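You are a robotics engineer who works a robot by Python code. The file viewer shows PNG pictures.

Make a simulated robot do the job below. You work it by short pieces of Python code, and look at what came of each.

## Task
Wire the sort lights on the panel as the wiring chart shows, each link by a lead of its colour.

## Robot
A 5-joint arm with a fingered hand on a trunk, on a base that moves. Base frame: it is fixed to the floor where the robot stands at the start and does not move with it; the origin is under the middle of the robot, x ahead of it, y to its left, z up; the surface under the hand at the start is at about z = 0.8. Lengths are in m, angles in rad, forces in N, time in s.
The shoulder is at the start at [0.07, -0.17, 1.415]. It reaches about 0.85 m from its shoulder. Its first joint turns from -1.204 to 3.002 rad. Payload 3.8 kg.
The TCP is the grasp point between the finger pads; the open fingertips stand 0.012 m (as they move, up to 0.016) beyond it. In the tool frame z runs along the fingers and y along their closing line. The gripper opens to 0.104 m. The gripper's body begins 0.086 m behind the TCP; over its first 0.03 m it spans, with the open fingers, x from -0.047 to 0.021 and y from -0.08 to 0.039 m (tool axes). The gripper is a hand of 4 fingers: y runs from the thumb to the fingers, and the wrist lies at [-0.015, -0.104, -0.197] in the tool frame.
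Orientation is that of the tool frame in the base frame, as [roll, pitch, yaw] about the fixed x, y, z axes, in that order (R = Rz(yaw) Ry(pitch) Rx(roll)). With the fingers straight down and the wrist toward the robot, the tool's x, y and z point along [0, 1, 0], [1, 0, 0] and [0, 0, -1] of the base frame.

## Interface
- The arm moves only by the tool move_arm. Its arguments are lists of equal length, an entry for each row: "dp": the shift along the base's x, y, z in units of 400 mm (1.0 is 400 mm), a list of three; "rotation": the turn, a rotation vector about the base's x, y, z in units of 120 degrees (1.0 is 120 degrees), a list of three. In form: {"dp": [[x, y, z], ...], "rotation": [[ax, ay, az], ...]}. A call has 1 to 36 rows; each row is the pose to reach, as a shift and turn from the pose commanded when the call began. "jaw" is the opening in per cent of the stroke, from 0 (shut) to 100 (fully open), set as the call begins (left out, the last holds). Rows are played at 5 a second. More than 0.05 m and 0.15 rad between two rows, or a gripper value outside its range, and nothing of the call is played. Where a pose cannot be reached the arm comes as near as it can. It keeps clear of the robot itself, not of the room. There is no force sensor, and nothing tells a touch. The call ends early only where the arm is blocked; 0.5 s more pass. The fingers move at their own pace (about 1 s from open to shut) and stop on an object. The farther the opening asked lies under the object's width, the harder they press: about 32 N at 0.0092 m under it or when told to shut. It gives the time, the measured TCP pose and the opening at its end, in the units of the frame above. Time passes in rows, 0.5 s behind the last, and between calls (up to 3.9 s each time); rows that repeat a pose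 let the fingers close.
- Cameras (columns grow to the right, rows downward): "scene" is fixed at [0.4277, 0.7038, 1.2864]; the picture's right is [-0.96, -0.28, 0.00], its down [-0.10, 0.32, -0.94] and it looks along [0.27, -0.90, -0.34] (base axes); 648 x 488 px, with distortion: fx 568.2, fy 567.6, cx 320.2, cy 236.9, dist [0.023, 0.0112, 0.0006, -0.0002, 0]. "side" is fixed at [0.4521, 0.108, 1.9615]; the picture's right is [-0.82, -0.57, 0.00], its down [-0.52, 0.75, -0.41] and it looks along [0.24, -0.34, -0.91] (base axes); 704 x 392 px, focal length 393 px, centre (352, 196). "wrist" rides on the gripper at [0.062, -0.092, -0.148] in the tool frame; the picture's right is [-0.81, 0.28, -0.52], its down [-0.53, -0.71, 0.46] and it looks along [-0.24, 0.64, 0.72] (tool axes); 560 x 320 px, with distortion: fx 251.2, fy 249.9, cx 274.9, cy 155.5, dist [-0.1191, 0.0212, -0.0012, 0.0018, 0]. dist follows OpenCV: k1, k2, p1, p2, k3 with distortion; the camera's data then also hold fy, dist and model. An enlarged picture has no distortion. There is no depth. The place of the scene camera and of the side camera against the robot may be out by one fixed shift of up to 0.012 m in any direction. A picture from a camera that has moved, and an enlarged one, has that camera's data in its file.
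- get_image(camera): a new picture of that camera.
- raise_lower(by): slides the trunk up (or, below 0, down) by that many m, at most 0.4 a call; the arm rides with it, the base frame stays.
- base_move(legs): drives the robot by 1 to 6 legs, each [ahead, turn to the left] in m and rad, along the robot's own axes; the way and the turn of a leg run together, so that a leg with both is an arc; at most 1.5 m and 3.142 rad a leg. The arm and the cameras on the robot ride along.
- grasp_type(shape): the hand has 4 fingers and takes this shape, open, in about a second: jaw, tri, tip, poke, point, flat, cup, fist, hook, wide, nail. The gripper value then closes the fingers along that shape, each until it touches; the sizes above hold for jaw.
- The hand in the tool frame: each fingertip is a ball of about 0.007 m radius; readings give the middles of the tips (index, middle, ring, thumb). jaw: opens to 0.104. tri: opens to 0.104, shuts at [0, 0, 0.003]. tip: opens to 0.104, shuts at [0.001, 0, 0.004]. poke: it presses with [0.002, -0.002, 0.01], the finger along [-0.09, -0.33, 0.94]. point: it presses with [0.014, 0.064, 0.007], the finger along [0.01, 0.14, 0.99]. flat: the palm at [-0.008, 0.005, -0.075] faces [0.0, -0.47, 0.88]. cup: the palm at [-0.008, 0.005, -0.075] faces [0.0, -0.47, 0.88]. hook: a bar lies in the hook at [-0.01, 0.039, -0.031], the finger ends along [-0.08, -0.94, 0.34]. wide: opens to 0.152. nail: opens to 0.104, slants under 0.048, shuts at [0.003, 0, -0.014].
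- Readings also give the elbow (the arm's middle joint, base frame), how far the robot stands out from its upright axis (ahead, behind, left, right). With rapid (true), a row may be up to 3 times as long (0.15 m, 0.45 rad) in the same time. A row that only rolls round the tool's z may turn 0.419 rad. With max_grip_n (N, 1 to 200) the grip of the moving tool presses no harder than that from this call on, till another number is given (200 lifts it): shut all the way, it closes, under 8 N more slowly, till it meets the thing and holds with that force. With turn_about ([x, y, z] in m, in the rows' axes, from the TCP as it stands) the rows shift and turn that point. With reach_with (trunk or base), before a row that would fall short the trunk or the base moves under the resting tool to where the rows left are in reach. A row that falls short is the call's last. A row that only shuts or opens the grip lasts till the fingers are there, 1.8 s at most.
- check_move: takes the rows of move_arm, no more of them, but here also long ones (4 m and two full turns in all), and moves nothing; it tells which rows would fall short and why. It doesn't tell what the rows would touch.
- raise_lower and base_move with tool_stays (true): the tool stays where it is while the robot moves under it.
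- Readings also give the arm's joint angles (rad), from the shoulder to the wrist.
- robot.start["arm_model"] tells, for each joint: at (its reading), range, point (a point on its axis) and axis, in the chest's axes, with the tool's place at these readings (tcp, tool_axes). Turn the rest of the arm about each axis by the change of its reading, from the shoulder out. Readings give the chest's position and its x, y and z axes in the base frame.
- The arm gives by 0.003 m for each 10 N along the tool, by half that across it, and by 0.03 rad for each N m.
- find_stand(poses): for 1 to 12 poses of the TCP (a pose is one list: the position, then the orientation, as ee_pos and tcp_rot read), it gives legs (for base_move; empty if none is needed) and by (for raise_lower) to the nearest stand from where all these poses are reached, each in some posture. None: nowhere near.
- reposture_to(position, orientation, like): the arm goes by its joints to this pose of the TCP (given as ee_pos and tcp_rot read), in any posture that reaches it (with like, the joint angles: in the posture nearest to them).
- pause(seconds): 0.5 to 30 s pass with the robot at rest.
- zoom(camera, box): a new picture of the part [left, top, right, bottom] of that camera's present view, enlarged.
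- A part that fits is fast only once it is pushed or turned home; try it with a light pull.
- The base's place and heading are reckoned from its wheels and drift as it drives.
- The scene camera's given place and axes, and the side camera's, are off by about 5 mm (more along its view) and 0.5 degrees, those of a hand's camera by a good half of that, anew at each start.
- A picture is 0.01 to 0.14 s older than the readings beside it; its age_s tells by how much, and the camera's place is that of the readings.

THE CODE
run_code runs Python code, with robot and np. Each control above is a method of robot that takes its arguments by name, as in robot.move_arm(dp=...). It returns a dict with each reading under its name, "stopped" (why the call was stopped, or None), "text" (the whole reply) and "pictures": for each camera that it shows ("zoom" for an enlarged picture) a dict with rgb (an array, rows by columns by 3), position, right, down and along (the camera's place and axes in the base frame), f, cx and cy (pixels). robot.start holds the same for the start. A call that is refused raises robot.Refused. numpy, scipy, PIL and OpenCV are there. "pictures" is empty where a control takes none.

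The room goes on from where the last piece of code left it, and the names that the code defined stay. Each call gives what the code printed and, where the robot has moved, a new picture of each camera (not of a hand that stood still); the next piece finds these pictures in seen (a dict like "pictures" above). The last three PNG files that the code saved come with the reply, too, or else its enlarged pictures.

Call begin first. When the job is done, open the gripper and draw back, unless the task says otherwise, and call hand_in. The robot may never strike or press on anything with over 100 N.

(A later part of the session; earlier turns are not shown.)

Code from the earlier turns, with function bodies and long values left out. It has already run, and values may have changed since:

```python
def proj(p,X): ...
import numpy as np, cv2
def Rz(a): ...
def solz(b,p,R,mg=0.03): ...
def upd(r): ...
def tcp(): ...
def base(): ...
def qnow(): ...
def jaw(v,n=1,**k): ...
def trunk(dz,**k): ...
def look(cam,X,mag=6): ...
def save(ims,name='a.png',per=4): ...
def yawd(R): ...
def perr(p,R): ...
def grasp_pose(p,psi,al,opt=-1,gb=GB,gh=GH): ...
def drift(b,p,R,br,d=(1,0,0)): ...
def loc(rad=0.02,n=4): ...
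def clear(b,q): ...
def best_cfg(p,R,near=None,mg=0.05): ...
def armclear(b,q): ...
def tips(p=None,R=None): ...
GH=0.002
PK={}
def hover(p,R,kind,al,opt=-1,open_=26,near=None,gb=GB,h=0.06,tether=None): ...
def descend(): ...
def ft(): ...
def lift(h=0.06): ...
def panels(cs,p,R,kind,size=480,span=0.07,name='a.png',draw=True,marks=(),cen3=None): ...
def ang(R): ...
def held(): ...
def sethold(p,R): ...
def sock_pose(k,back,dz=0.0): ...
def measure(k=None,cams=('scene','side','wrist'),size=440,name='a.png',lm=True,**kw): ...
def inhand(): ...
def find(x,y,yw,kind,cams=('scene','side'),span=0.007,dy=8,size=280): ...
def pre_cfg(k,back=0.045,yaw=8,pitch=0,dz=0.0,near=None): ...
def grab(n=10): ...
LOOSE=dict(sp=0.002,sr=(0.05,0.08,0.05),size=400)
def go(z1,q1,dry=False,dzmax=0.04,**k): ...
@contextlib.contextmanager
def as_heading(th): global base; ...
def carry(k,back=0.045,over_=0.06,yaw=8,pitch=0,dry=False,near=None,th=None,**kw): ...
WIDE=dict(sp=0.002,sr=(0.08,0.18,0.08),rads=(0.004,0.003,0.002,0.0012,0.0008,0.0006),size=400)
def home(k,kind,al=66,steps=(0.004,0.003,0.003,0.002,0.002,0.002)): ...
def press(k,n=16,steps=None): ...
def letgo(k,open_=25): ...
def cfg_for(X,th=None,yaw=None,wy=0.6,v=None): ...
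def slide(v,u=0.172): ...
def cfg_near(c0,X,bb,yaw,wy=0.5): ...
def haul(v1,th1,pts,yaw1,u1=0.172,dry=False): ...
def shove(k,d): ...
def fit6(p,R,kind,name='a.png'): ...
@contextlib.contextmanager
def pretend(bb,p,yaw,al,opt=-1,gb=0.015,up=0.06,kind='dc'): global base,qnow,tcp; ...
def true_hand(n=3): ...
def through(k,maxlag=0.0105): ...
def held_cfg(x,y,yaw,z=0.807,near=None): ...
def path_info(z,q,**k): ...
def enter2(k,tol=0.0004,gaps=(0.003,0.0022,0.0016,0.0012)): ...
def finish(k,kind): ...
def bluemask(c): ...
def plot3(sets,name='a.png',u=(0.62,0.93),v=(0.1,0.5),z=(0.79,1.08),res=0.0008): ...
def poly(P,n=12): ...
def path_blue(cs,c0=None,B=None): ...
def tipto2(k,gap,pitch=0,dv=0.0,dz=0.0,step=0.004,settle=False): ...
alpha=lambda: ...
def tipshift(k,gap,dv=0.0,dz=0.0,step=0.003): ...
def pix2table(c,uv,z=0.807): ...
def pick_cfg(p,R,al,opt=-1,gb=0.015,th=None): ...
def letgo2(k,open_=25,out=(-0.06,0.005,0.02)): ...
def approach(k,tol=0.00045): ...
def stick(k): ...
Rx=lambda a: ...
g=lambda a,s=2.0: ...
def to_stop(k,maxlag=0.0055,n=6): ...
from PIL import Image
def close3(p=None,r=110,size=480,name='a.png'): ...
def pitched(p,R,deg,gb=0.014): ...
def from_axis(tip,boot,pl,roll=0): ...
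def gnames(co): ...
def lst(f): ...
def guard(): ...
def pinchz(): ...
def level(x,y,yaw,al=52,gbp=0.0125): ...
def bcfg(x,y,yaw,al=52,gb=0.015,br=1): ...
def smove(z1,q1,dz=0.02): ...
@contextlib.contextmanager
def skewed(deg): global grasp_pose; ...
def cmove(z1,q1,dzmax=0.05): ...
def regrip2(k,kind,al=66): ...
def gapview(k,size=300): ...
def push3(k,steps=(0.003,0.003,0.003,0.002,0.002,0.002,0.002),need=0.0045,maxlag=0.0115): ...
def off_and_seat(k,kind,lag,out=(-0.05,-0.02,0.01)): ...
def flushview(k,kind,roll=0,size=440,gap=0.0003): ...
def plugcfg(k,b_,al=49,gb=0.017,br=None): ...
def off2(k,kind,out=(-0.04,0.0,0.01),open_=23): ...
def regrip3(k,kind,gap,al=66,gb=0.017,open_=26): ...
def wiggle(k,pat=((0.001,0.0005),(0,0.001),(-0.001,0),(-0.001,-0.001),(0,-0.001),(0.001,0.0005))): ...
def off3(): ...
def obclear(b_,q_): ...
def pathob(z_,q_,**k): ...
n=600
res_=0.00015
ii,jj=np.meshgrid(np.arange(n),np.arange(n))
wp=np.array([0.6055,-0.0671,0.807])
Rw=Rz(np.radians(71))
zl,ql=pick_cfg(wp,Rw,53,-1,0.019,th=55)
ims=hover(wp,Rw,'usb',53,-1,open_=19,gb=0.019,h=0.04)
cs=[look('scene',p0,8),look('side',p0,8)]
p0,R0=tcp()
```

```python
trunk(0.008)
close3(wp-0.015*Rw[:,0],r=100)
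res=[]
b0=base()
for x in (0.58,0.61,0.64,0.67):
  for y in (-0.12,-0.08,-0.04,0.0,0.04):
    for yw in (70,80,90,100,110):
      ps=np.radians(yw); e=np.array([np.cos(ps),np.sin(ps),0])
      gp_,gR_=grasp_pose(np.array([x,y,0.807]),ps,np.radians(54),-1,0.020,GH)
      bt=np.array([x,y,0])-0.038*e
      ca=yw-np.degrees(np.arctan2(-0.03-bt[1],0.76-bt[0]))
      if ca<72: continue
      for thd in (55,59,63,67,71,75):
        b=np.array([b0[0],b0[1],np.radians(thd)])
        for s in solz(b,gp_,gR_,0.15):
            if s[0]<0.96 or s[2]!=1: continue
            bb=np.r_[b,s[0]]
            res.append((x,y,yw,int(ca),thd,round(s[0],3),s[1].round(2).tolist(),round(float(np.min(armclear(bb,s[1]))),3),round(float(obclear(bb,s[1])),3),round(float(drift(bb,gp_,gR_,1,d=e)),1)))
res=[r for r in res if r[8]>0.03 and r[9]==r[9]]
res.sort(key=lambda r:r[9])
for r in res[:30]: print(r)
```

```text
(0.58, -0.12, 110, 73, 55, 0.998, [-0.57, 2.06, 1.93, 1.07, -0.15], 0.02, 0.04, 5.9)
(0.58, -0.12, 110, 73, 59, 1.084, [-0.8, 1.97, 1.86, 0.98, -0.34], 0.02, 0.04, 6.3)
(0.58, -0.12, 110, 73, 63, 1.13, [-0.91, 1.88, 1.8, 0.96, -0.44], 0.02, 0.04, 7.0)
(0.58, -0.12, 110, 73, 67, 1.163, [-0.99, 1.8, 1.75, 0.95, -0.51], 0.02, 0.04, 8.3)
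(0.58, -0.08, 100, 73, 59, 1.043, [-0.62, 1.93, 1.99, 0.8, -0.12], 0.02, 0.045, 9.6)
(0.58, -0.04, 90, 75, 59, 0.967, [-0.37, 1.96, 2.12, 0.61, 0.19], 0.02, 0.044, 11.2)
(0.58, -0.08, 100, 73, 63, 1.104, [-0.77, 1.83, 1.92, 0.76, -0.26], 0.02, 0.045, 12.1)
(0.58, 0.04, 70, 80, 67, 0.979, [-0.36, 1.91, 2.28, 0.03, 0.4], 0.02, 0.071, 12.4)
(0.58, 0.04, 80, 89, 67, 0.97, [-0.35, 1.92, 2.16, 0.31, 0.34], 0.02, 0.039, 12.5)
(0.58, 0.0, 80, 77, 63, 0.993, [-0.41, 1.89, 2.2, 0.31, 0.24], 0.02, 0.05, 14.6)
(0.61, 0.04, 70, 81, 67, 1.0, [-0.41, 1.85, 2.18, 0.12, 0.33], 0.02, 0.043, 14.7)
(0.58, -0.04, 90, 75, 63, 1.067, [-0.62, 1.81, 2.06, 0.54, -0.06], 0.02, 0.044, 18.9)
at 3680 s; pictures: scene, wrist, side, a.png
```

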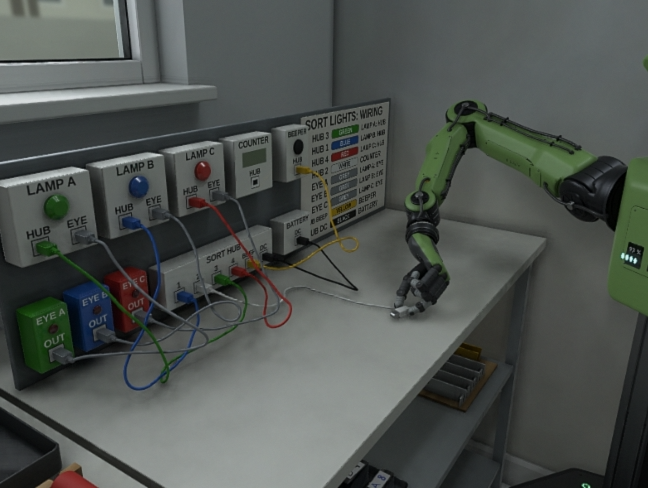

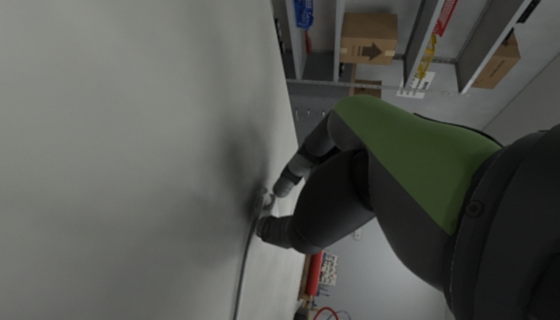

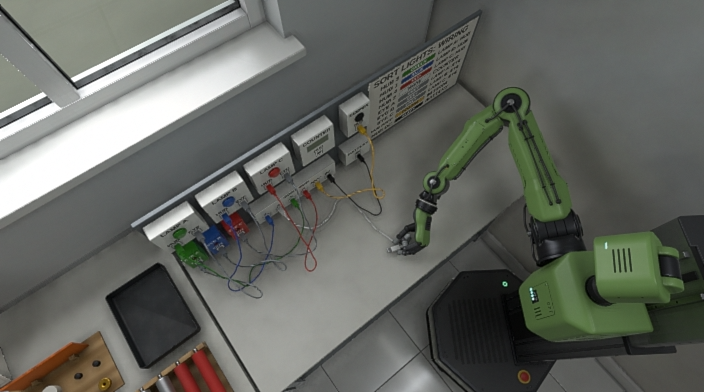

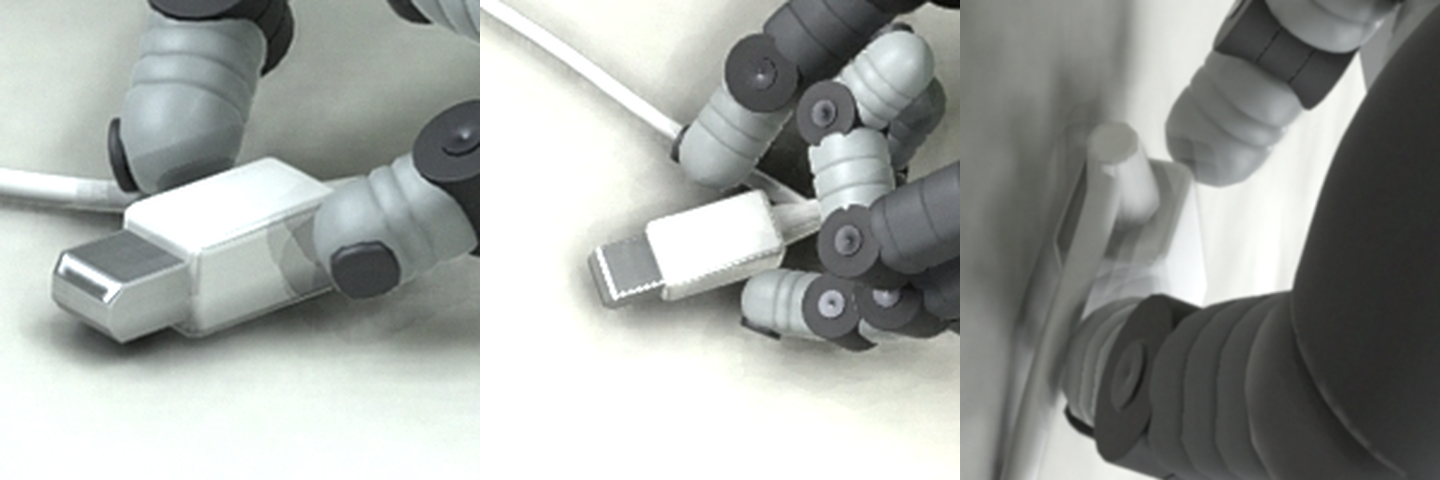

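```python
wp6,Rw6=fit6(wp,Rw,'usb',name='b.png')
wp=np.array([wp6[0],wp6[1],0.807]); Rw=Rz(np.radians(yawd(Rw6)))
zl,ql=pick_cfg(wp,Rw,53,-1,0.0135)
gp_,gR_=grasp_pose(wp,np.radians(yawd(Rw)),np.radians(53),-1,0.0135,GH)
print(zl,ql,base(),qnow())
```

```text
fit6 [ 0.6058 -0.0673  0.8067] yaw 68.6 nose-up -1.2 roll 1.7 ['123/151(pin 39)', '125/155(pin 29)']
0.9996575850558245 [-0.4219  1.8899  2.2888  0.1684  0.2696] [ 0.1773 -0.3373  0.9588  1.0147] [-0.454  1.885  2.246  0.258  0.232]
at 3680 s; pictures: b.png
```

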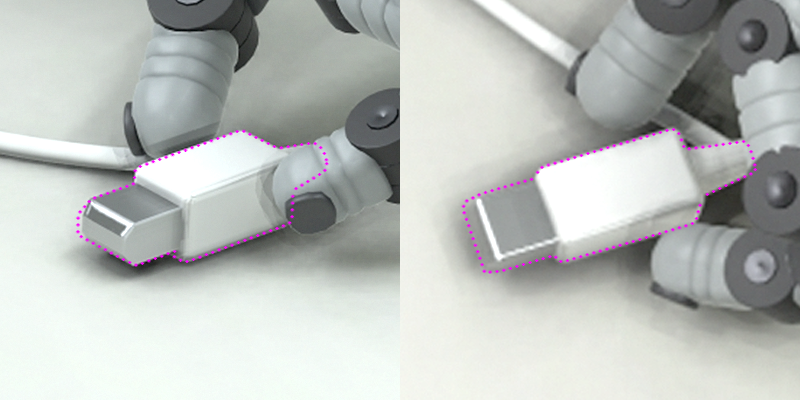

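```python
Rw=Rz(np.radians(70))
gp_,gR_=grasp_pose(wp+0.0005*Rw[:,1],np.radians(70),np.radians(53),-1,0.0135,GH)
zl,ql=best_cfg(gp_,gR_,qnow())
trunk(0.008)
assert cmove(zl+0.020,ql,0.02)
jaw(18,3)
PK.update(p=wp,R=Rw,gp=gp_,gR=gR_,al=53,off=np.array([0,0,0.0002]))
def rel():
    T=tips()-wp
    return np.round(np.c_[-T@Rw[:,0],T@Rw[:,1],T[:,2]]*1000,1).tolist()
print(perr(gp_+[0,0,0.02],gR_), rel())
trunk(gp_[2]+0.004-tcp()[0][2])
print(perr(gp_,gR_), rel())
close3(wp-0.015*Rw[:,0],r=100)
```

```text
(array([-0.4,  0.4, -1. ]), array([-0.12,  0.18,  0.38])) [[12.6, 16.8, 21.2], [12.8, -16.2, 22.4]]
(array([-1.2,  0.8,  6. ]), array([-0.07,  0.16,  0.33])) [[12.5, 17.7, 8.2], [12.8, -15.3, 9.4]]
at 3683 s; pictures: scene, wrist, side, a.png
```

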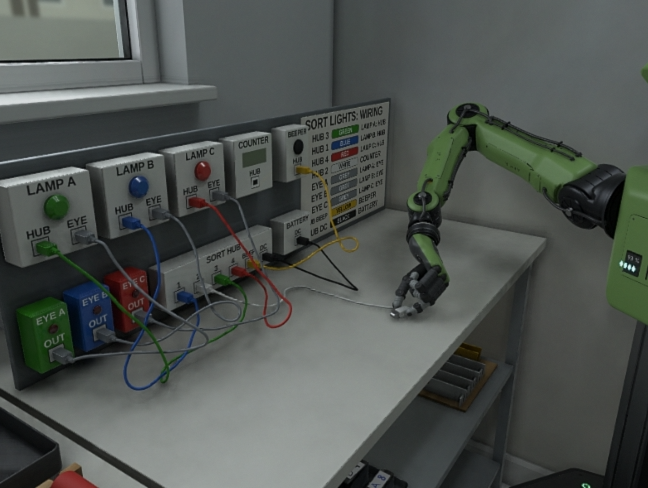

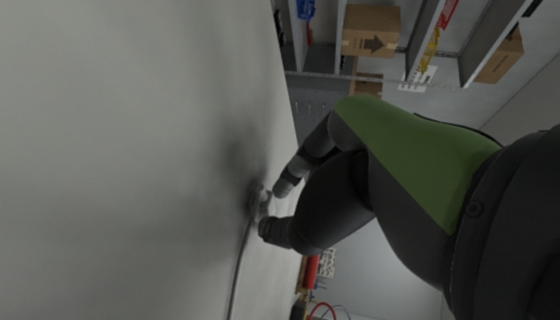

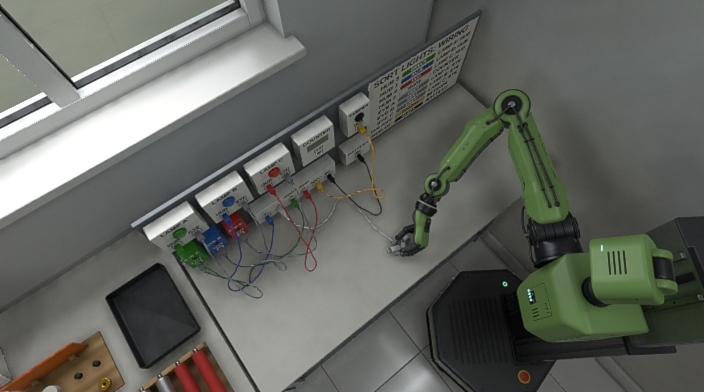

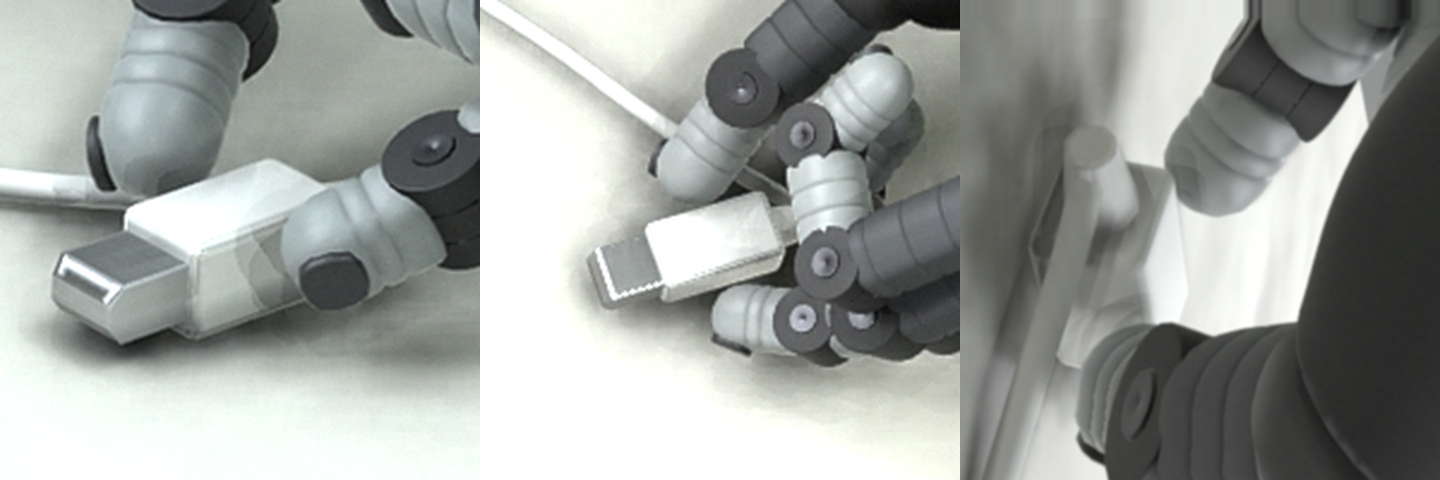

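```python
for i in range(3):
    dz=0.0017-np.mean(tips()[:,2]-0.807)
    if abs(dz)<0.0006: break
    trunk(dz if abs(dz)<0.004 else dz*0.8)
print(perr(gp_,gR_), rel())
close3(wp-0.015*Rw[:,0],r=100)
```

```text
(array([-0.9,  0.7, -0.8]), array([-0.17,  0.2 ,  0.33])) [[12.5, 17.4, 1.4], [13.8, -16.4, 2.1]]
at 3685 s; pictures: scene, wrist, side, a.png
```

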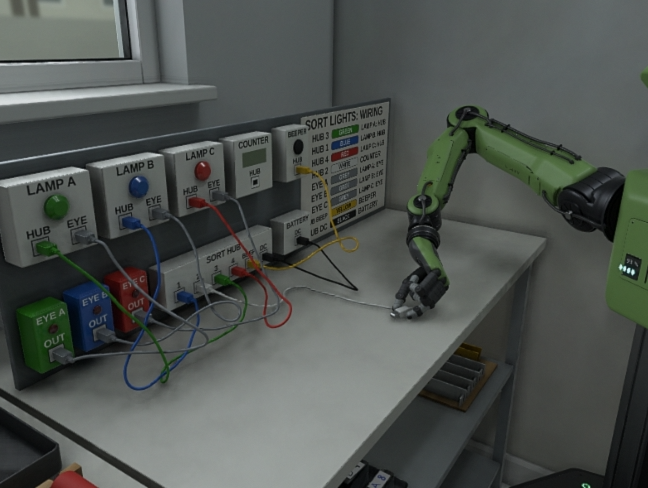

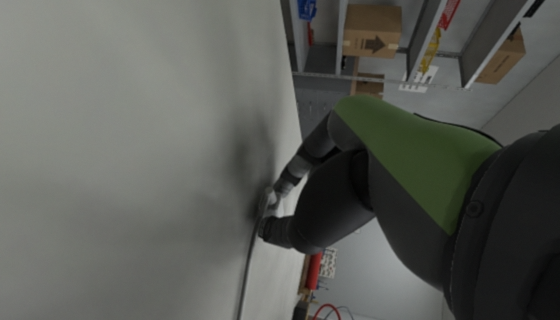

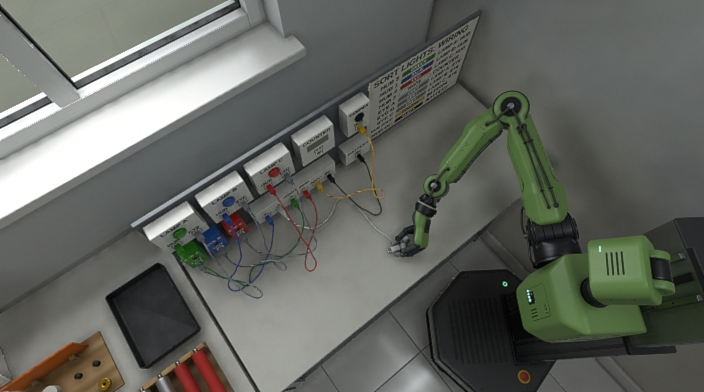

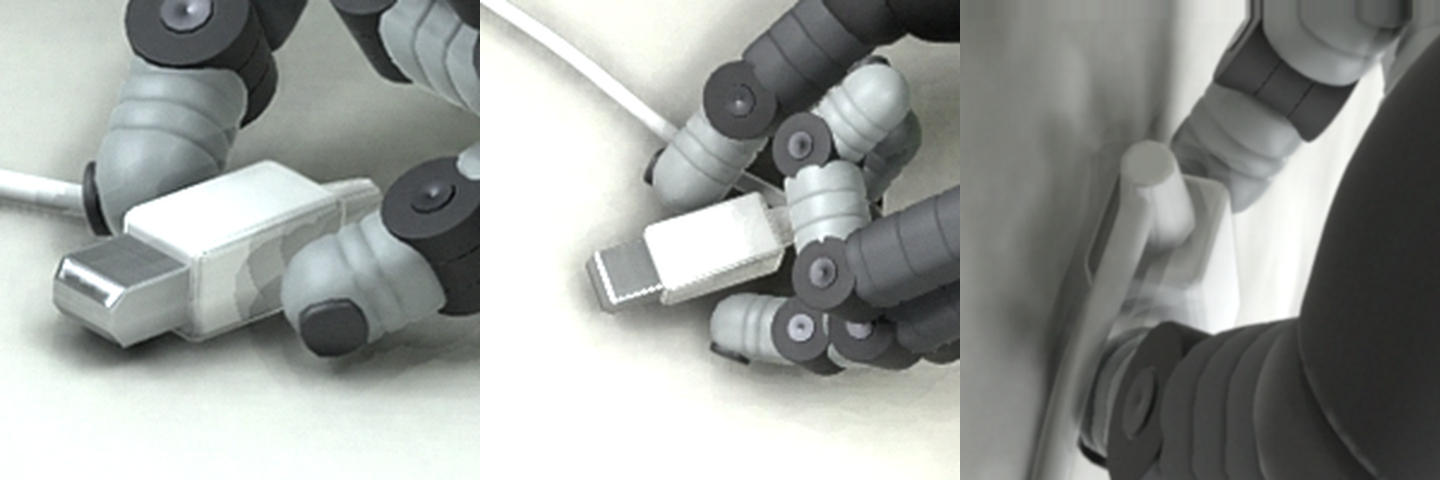

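```python
grab(10)
lift(0.022)
LP=np.array([0.582,-0.115,0.807]); LR=Rz(np.radians(106))
zl,ql=pick_cfg(LP,LR,54,-1,0.0135)
print(zl,ql, obclear(np.r_[base()[:3],zl],ql), armclear(np.r_[base()[:3],zl],ql))
pathob(zl+0.022,ql)
```

```text
w 2.8 index [ 1.1 12.2  4.3] thumb [ -0.8 -12.3   3.6]
0.9840083988768473 [-0.501   2.0356  1.9711  0.9987 -0.0656] 0.04512487018236409 [0.02  0.15  0.123 0.083]
clear 0.023 ob [0.08 0.07 0.06 0.05]
[[ 0.6   0.59  0.59  0.59]
 [-0.09 -0.11 -0.12 -0.13]
 [ 0.84  0.84  0.84  0.83]]
lean [51, 52, 54, 54]
z [1.02 1.02 1.01 1.01]
margin [0.35 0.43 0.49 0.53]
at 3688 s; pictures: scene, wrist, side
```

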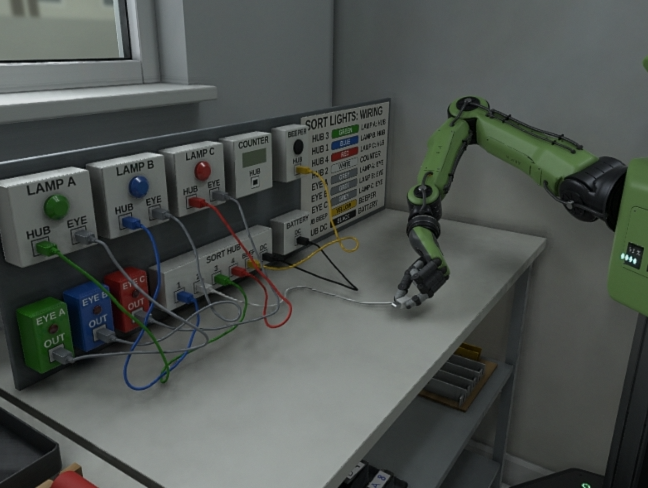

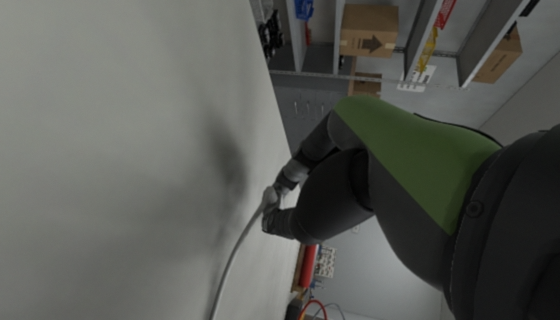

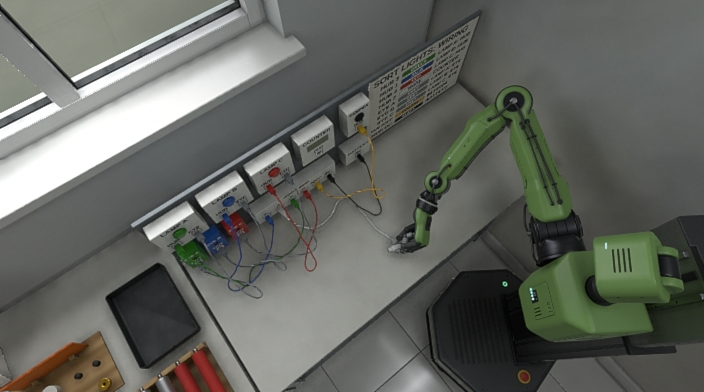

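```python
assert go(zl+0.022,ql,dzmax=0.008)
trunk(-0.014)
print(ft(),tips())
measure(None,**WIDE); print(inhand(), held()[0], ang(held()[1]))
```

```text
w 3.6 index [ 2.1 13.1  5.2] thumb [ -0.9 -11.6   4.1] [[ 0.5709 -0.1321  0.8151]
 [ 0.5944 -0.1244  0.8182]]
moved in hand [-2.4 -0.7  2.3] [ 7.7 -4.1  2. ] ['44/64(pin 17)', '73/114(pin 34)', '39/66(pin 0)'] wrist off [ 0.5 -0.2 -1.1]
P [-8.   0.8 13.5]  yaw 2.1 nose-up 6.4 roll -6.3 [ 0.5798 -0.1167  0.8176] yaw 108.1 nose-up 7.5 roll -6.3
at 3696 s; pictures: scene, wrist, side, a.png
```

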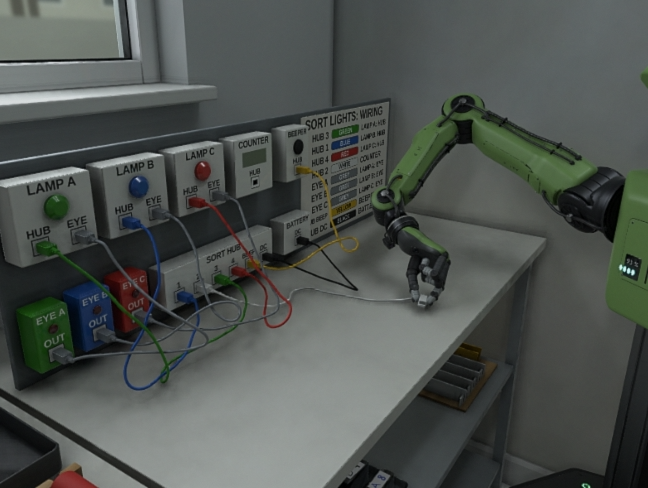

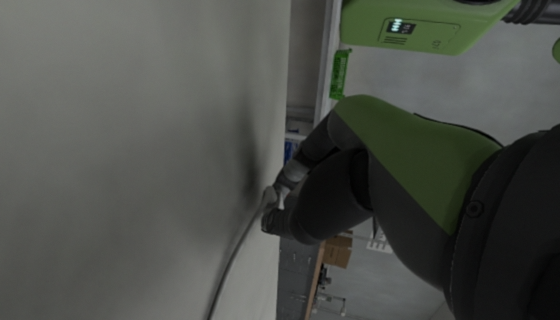

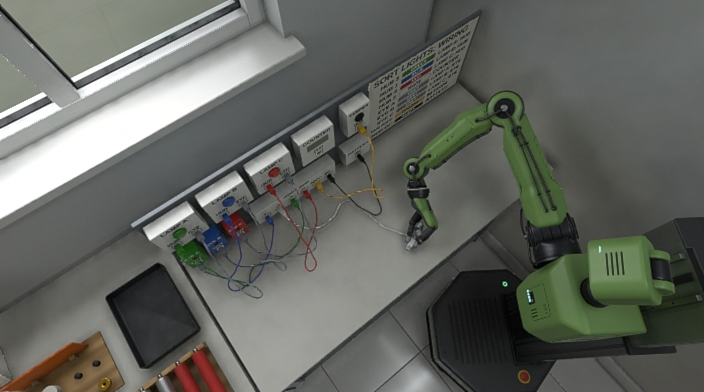

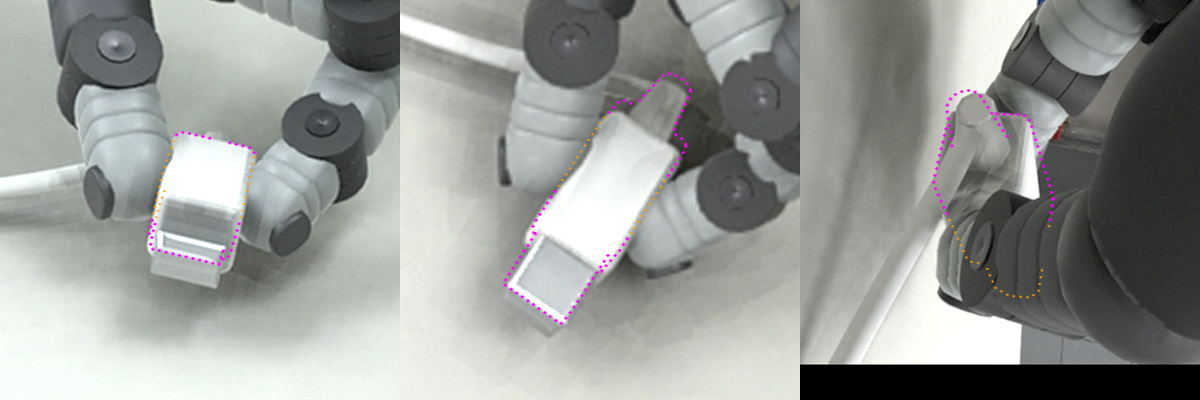

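```python
for i in range(3):
    dz=0.0012-np.mean(tips()[:,2]-0.807)
    if abs(dz)<0.0006: break
    trunk(dz if abs(dz)<0.004 else dz*0.8)
jaw(12,3); jaw(22,3)
trunk(0.016)
out=find(0.5795,-0.1155,107,'usb')
wp6,Rw6=fit6(out[0],out[1],'usb',name='b.png')
```

```text
plug [ 0.5804 -0.1155  0.807 ] 107.2 [0.6, 0.33]
fit6 [ 0.5812 -0.1177  0.8047] yaw 106.9 nose-up -1.8 roll 2.2 ['89/116(pin 29)', '82/135(pin 33)']
at 3701 s; pictures: scene, wrist, side, b.png
```

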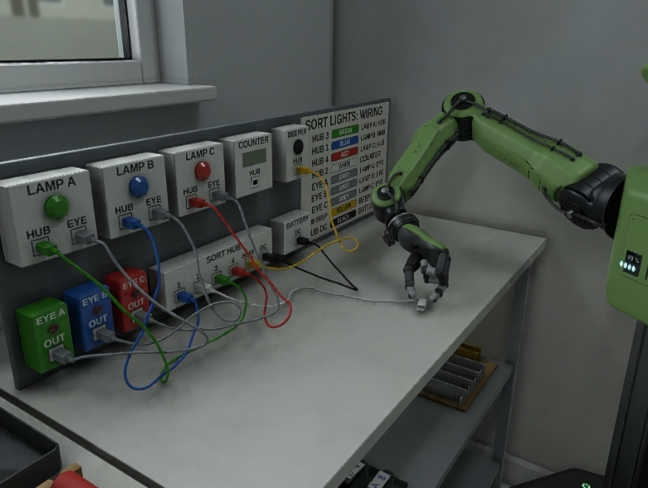

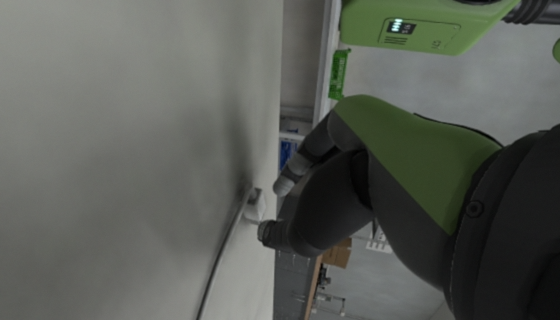

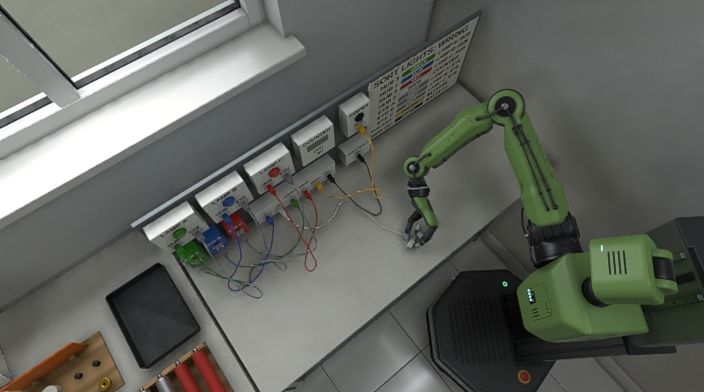

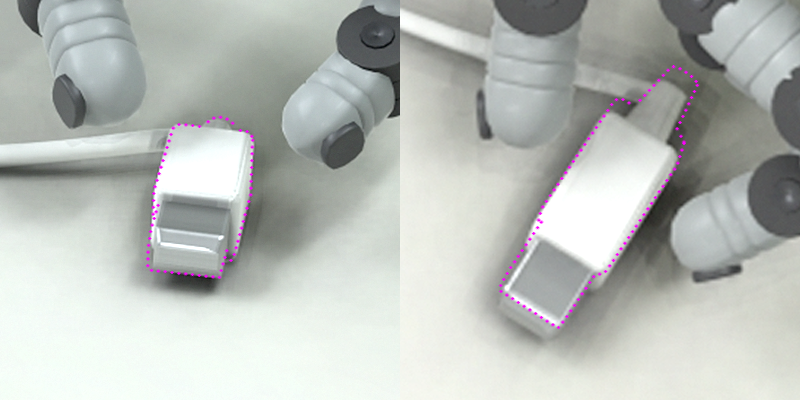

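```python
wp,Rw=out[0],out[1]
cs=[look('scene',wp-0.012*Rw[:,0],8),look('side',wp-0.012*Rw[:,0],8)]
panels(cs,wp,Rw,'usb',size=600,span=0.07,name='b.png',marks=list(tips()))
c=cs[1]
X=wp[None,None,:]+((n*0.3-jj)*res_)[...,None]*Rw[:,0]+((n/2-ii)*res_)[...,None]*Rw[:,1]; X[...,2]=0.806
uv=proj(c,X.reshape(-1,3)).reshape(n,n,2).astype(np.float32)
im=np.ascontiguousarray(g(cv2.remap(np.asarray(c['rgb']).astype(np.uint8),uv[...,0],uv[...,1],cv2.INTER_CUBIC)))
for s in (-1,1): cv2.circle(im,(int(n/2-s*(0.017)/res_),int(n*0.3+0.0205/res_)),int(0.007/res_),(255,0,255),1)
Image.fromarray(im).save('a.png'); print(rel())
```

```text
[[13.0, 19.6, 15.9], [13.7, -19.9, 18.3]]
at 3701 s; pictures: b.png, a.png
```

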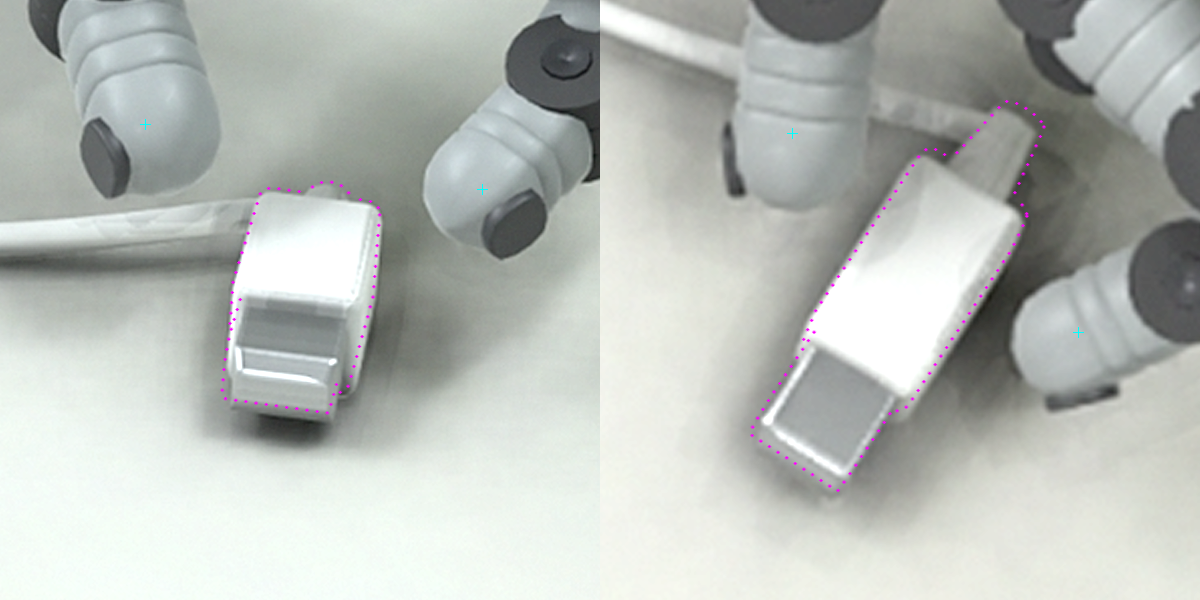

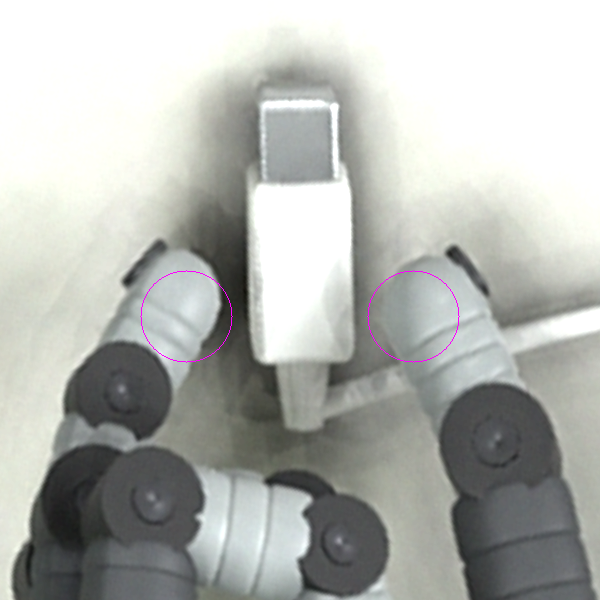

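```python
gp_,gR_=grasp_pose(wp,np.radians(yawd(Rw)),np.radians(55),-1,0.0198,0.0015)
zl,ql=best_cfg(gp_,gR_,qnow())
print(zl,ql,base(),qnow(),armclear(np.r_[base()[:3],zl],ql),obclear(np.r_[base()[:3],zl],ql))
trunk(0.006)
assert cmove(zl+0.022,ql,0.01)
jaw(20,3)
PK.update(p=wp,R=Rw,gp=gp_,gR=gR_,al=55,off=np.array([0,0,0.0]))
print(perr(gp_+[0,0,0.022],gR_), rel())
for i in range(4):
    dz=0.0012-np.mean(tips()[:,2]-0.807)
    if abs(dz)<0.0006: break
    trunk(dz if abs(dz)<0.004 else dz+0.003)
print(perr(gp_,gR_), rel())
close3(wp-0.015*Rw[:,0],r=100)
```

```text
0.9998771261042504 [-0.5562  2.022   1.9507  1.0126 -0.1372] [ 0.1773 -0.337   0.9587  1.0009] [-0.504  2.033  1.974  0.993 -0.07 ] [0.017 0.152 0.122 0.08 ] 0.047538535647736406
(array([-0.7,  0.1,  2.2]), array([0.12, 0.02, 0.04])) [[19.4, 17.1, 26.0], [19.7, -18.9, 26.7]]
(array([ 0.9, -0. , -0.9]), array([ 0.12,  0.02, -0.07])) [[20.0, 15.5, 0.9], [20.3, -20.5, 1.6]]
at 3708 s; pictures: scene, wrist, side, a.png
```

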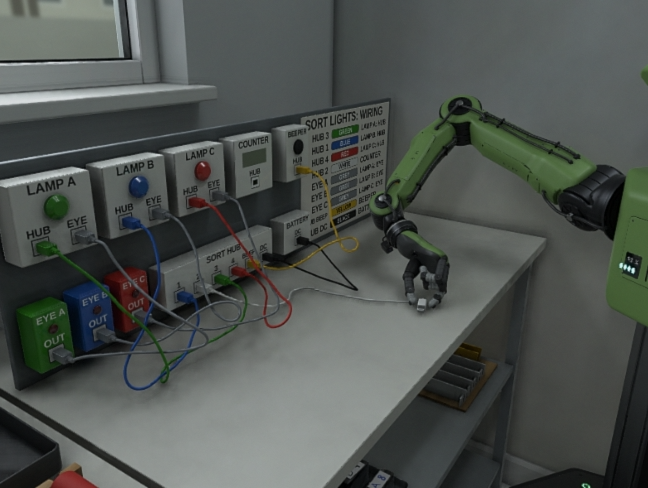

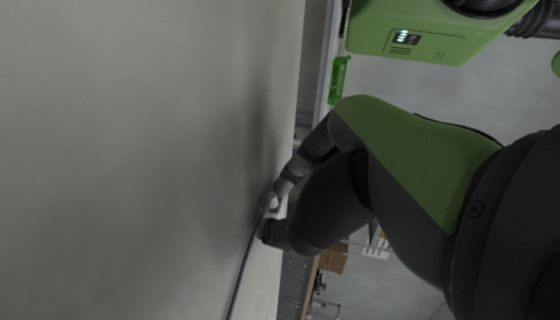

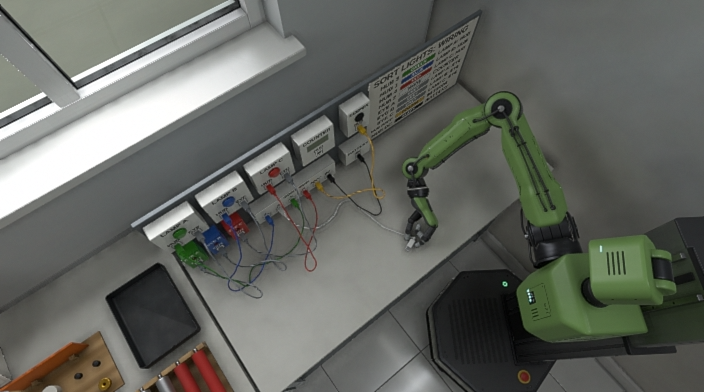

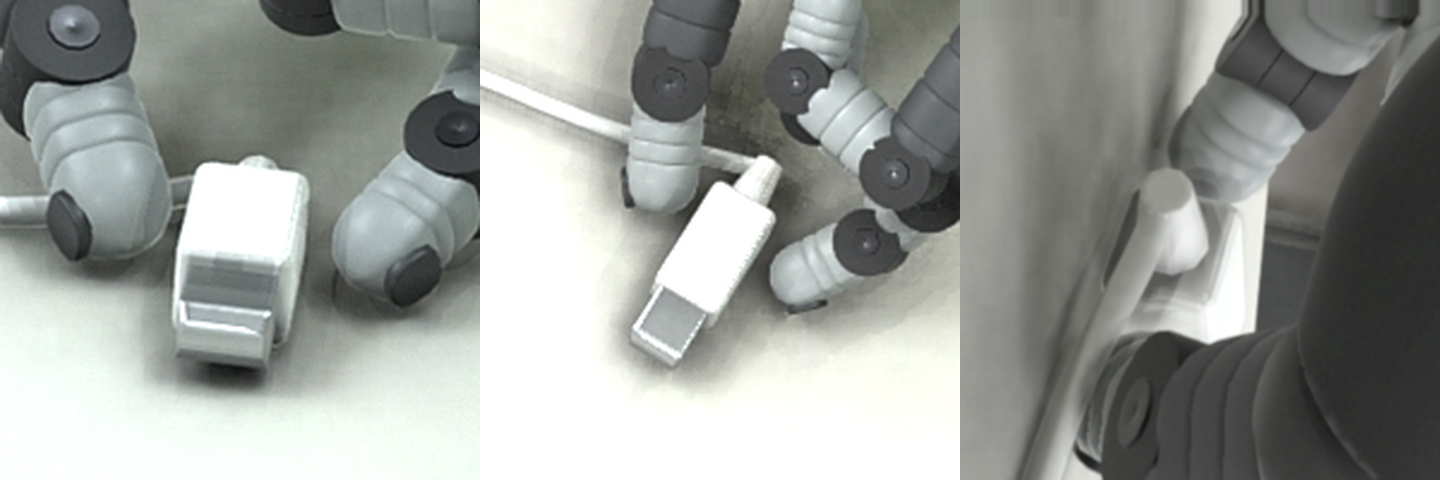

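```python
PK['p']=wp+0.0003*Rw[:,0]
grab(11)
lift(0.05)
measure(None,**WIDE)
measure(None,**LOOSE)
print(inhand(), alpha(), ft())
```

```text
w 6.1 index [2.9 9.2 5.2] thumb [ -0.8 -14.1   3.3]
moved in hand [ 1.4 -0.2 -2. ] [-0.  -6.8  1.4] ['56/86(pin 21)', '93/149(pin 50)', '57/73(pin 0)'] wrist off [1.  1.3 1.1]
moved in hand [0.  0.1 0.1] [ 0.4 -0.6 -0.3] ['45/83(pin 20)', '97/137(pin 49)', '57/73(pin 0)'] wrist off [-0.1 -0.   0.2]
P [-8.6 -0.5 21.2]  yaw 1.0 nose-up -2.1 roll -7.2 55.06129487812838 w 6.1 index [ 4.9 10.2  4.2] thumb [ -2.3 -13.8   3.1]
at 3712 s; pictures: scene, wrist, side, a.png
```

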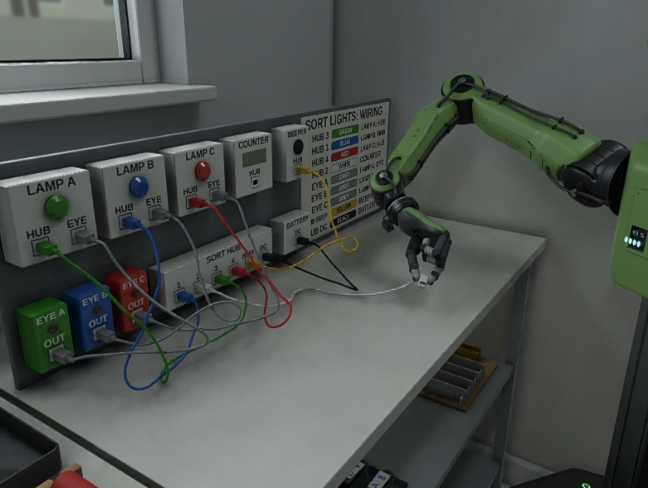

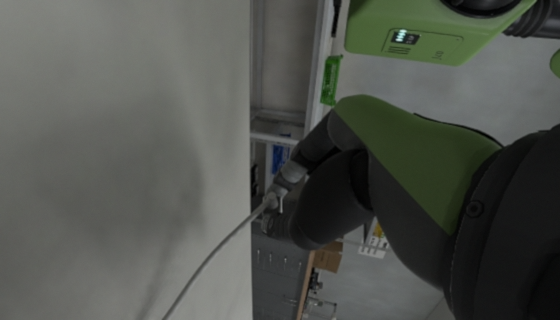

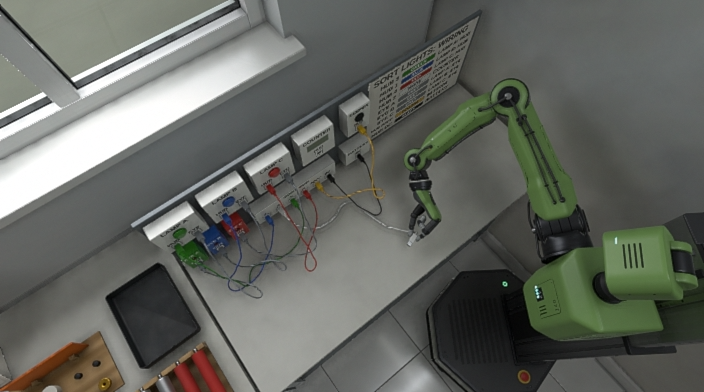

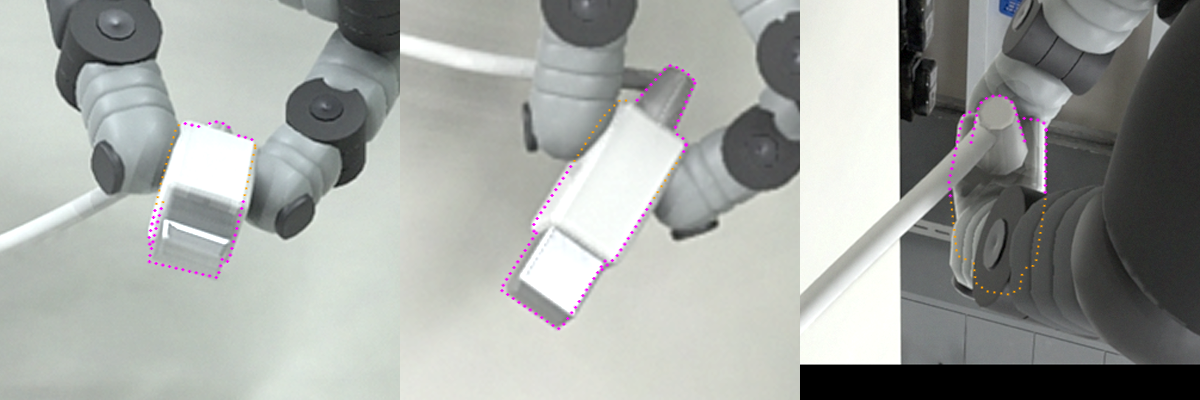

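```python
for i in range(2):
    upd(robot.pause(seconds=3.0)); print(ft())
p_,R_=held(); sethold(p_,R_@Rx(np.radians(-5)))
measure(None,**LOOSE)
measure(None,**LOOSE)
print(inhand(), alpha(), ft())
```

```text
w 5.2 index [ 4.9 10.2  4.2] thumb [ -1.  -14.5   3.4]
w 5.4 index [ 4.9 10.2  4.2] thumb [ -1.  -14.5   3.4]
moved in hand [ 0.7 -0.1 -0.5] [-1.6  4.  -1.6] ['47/80(pin 17)', '112/137(pin 44)', '55/74(pin 0)'] wrist off [-0.2  0.2 -0. ]
moved in hand [-0.1  0.  -0.2] [-0.8  1.9  0. ] ['47/75(pin 13)', '85/138(pin 37)', '57/77(pin 0)'] wrist off [ 0.  -0.1  0. ]
P [-7.8 -1.  21.4]  yaw -0.4 nose-up -2.6 roll -5.8 55.061294878128365 w 5.4 index [ 4.9 10.2  4.2] thumb [ -1.  -14.5   3.4]
at 3718 s; pictures: scene, wrist, side, a.png
```

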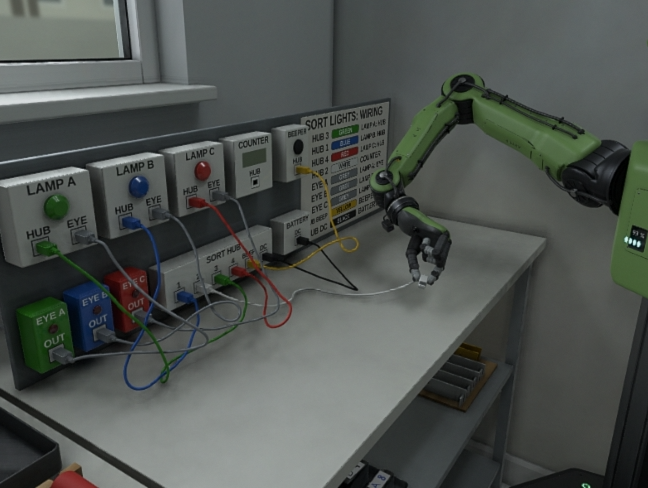

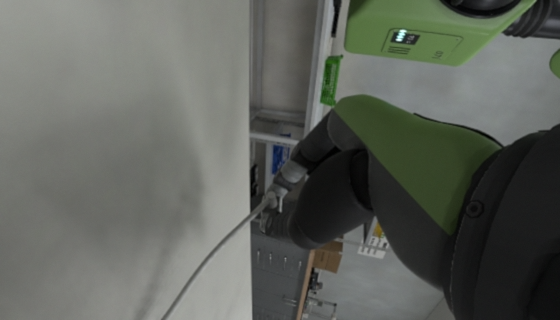

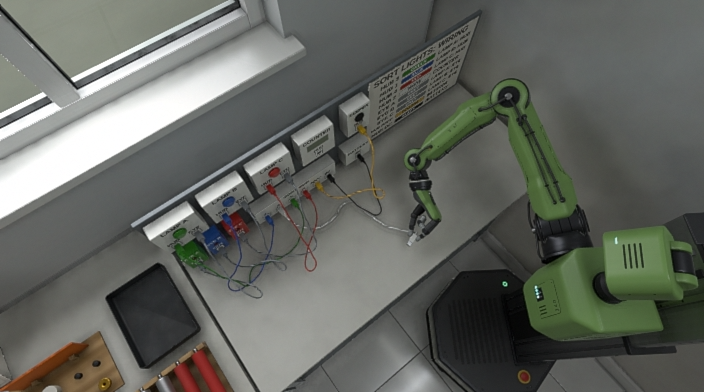

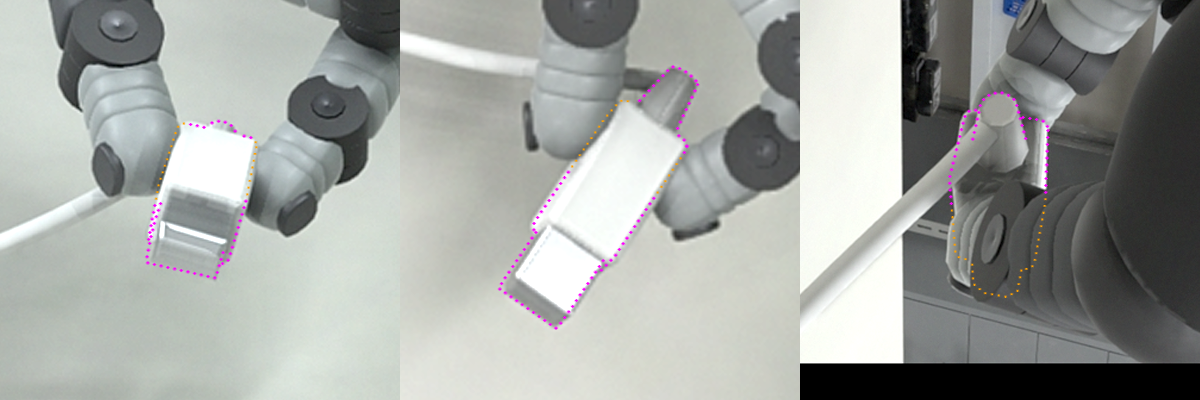

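```python
with as_heading(63):
    zc,qc=pre_cfg('CNT',0.042,-1,-2,near=np.array([-0.6,2.1,1.82,-0.5,1.2]))
print(zc,qc, tcp()[0], qnow())
VIA=[(0.59,-0.13,0.97),(0.67,-0.06,1.035)]
pathob(zc+0.004,qc,via=VIA,th=63)
p,R=sock_pose('CNT',0.004)
for thd in (59,61,63,65,67):
    b=np.array([b0[0],b0[1],np.radians(thd)])
    S=[s for s in solz(b,p,R,0.03) if s[0]>0.93]
    print(thd,[(round(s[0],3),s[1].round(2).tolist(),round(float(clear(np.r_[b,s[0]],s[1])),4), round(float(obclear(np.r_[b,s[0]],s[1])),3), round(float(drift(np.r_[b,s[0]],p,R,s[2])),2)) for s in S])
```

```text
1.2008661906424871 [-0.6684  2.2225  1.9961 -0.8215  1.2997] [ 0.5864 -0.1371  0.859 ] [-0.543  2.023  1.95   1.019 -0.127]
clear 0.050 ob [0.07 0.09 0.11 0.14 0.14 0.15 0.15 0.13 0.12 0.11 0.1 ]
[[ 0.59  0.59  0.59  0.61  0.64  0.66  0.7   0.73  0.77  0.81  0.84]
 [-0.13 -0.13 -0.13 -0.11 -0.09 -0.07 -0.06 -0.05 -0.04 -0.04 -0.03]
 [ 0.9   0.93  0.97  0.99  1.01  1.03  1.03  1.03  1.03  1.03  1.03]]
lean [48, 42, 35, 30, 29, 33, 38, 43, 47, 50, 55]
z [1.09 1.14 1.19 1.23 1.26 1.28 1.28 1.26 1.24 1.22 1.2 ]
margin [0.54 0.53 0.52 0.52 0.51 0.43 0.37 0.36 0.38 0.44 0.34]
59 [(1.149, [-0.64, 2.36, 1.86, -0.64, 1.37], 0.0148, 0.09, 0.77)]
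61 [(1.162, [-0.63, 2.27, 1.87, -0.67, 1.29], 0.0148, 0.09, 0.73)]
63 [(1.448, [0.13, 0.57, 1.36, -0.38, -0.51], 0.0148, 0.09, 1.26), (1.175, [-0.61, 2.17, 1.88, -0.69, 1.2], 0.0148, 0.09, 0.68)]
65 [(1.417, [0.07, 0.67, 1.47, -0.47, -0.4], 0.0148, 0.09, 1.28), (1.189, [-0.59, 2.06, 1.89, -0.71, 1.11], 0.0148, 0.09, 0.62)]
67 [(1.389, [0.0, 0.78, 1.57, -0.54, -0.27], 0.0148, 0.09, 1.27), (1.205, [-0.55, 1.94, 1.89, -0.72, 0.99], 0.0148, 0.09, 0.56)]
at 3718 s; pictures: none, as the robot has not moved
```

```python
ok=carry('CNT',back=0.042,over_=0.004,yaw=-1,pitch=-2,th=63,via=VIA,near=qc)
print(ok, base(), qnow(), ft())
measure('CNT',**WIDE)
measure('CNT',**LOOSE)
print(inhand(), alpha())
```

```text
pre 1.201 [-0.6684  2.2225  1.9961 -0.8215  1.2997]
loc (10, 10, 0.04) shift [-0.2 -0.2 -0.8] [-0.09 -0.18 -0.03]
True [ 0.1777 -0.3371  1.0991  1.2017] [-0.677  2.239  1.979 -0.812  1.314] w 4.0 index [ 1.3 10.9  5.5] thumb [ -3.5 -12.9   2.8]
landmarks (12, 12, 0.02) off [-0.   0.2 -0.6] [-0.06 -0.09  0.15]
moved in hand [0.9 0.  3.4] [-5.6 -3.1  0.5] ['76/107(pin 26)', '37/66(pin 23)', '66/70(pin 0)'] wrist off [-0.3  0.4 -0.1]
tip-socket (u,v,z) mm [-26.4   2.2   3.5] face [-39.6   2.3   3.2] yaw -0.5 nose-up 1.4 roll -5.7
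landmarks (12, 12, 0.02) off [-0.   0.2 -0.6] [-0.06 -0.09  0.15]
moved in hand [-0.  0. -0.] [ 0.2 -0.   0.1] ['75/108(pin 25)', '33/60(pin 17)', '66/73(pin 0)'] wrist off [-0.4  0.5 -0.1]
tip-socket (u,v,z) mm [-26.4   2.3   3.6] face [-39.6   2.4   3.2] yaw -0.4 nose-up 1.4 roll -5.6
P [-11.1  -0.7  20.2]  yaw 0.4 nose-up 0.5 roll -11.2 55.95448059730694
at 3754 s; pictures: scene, wrist, side, a.png
```

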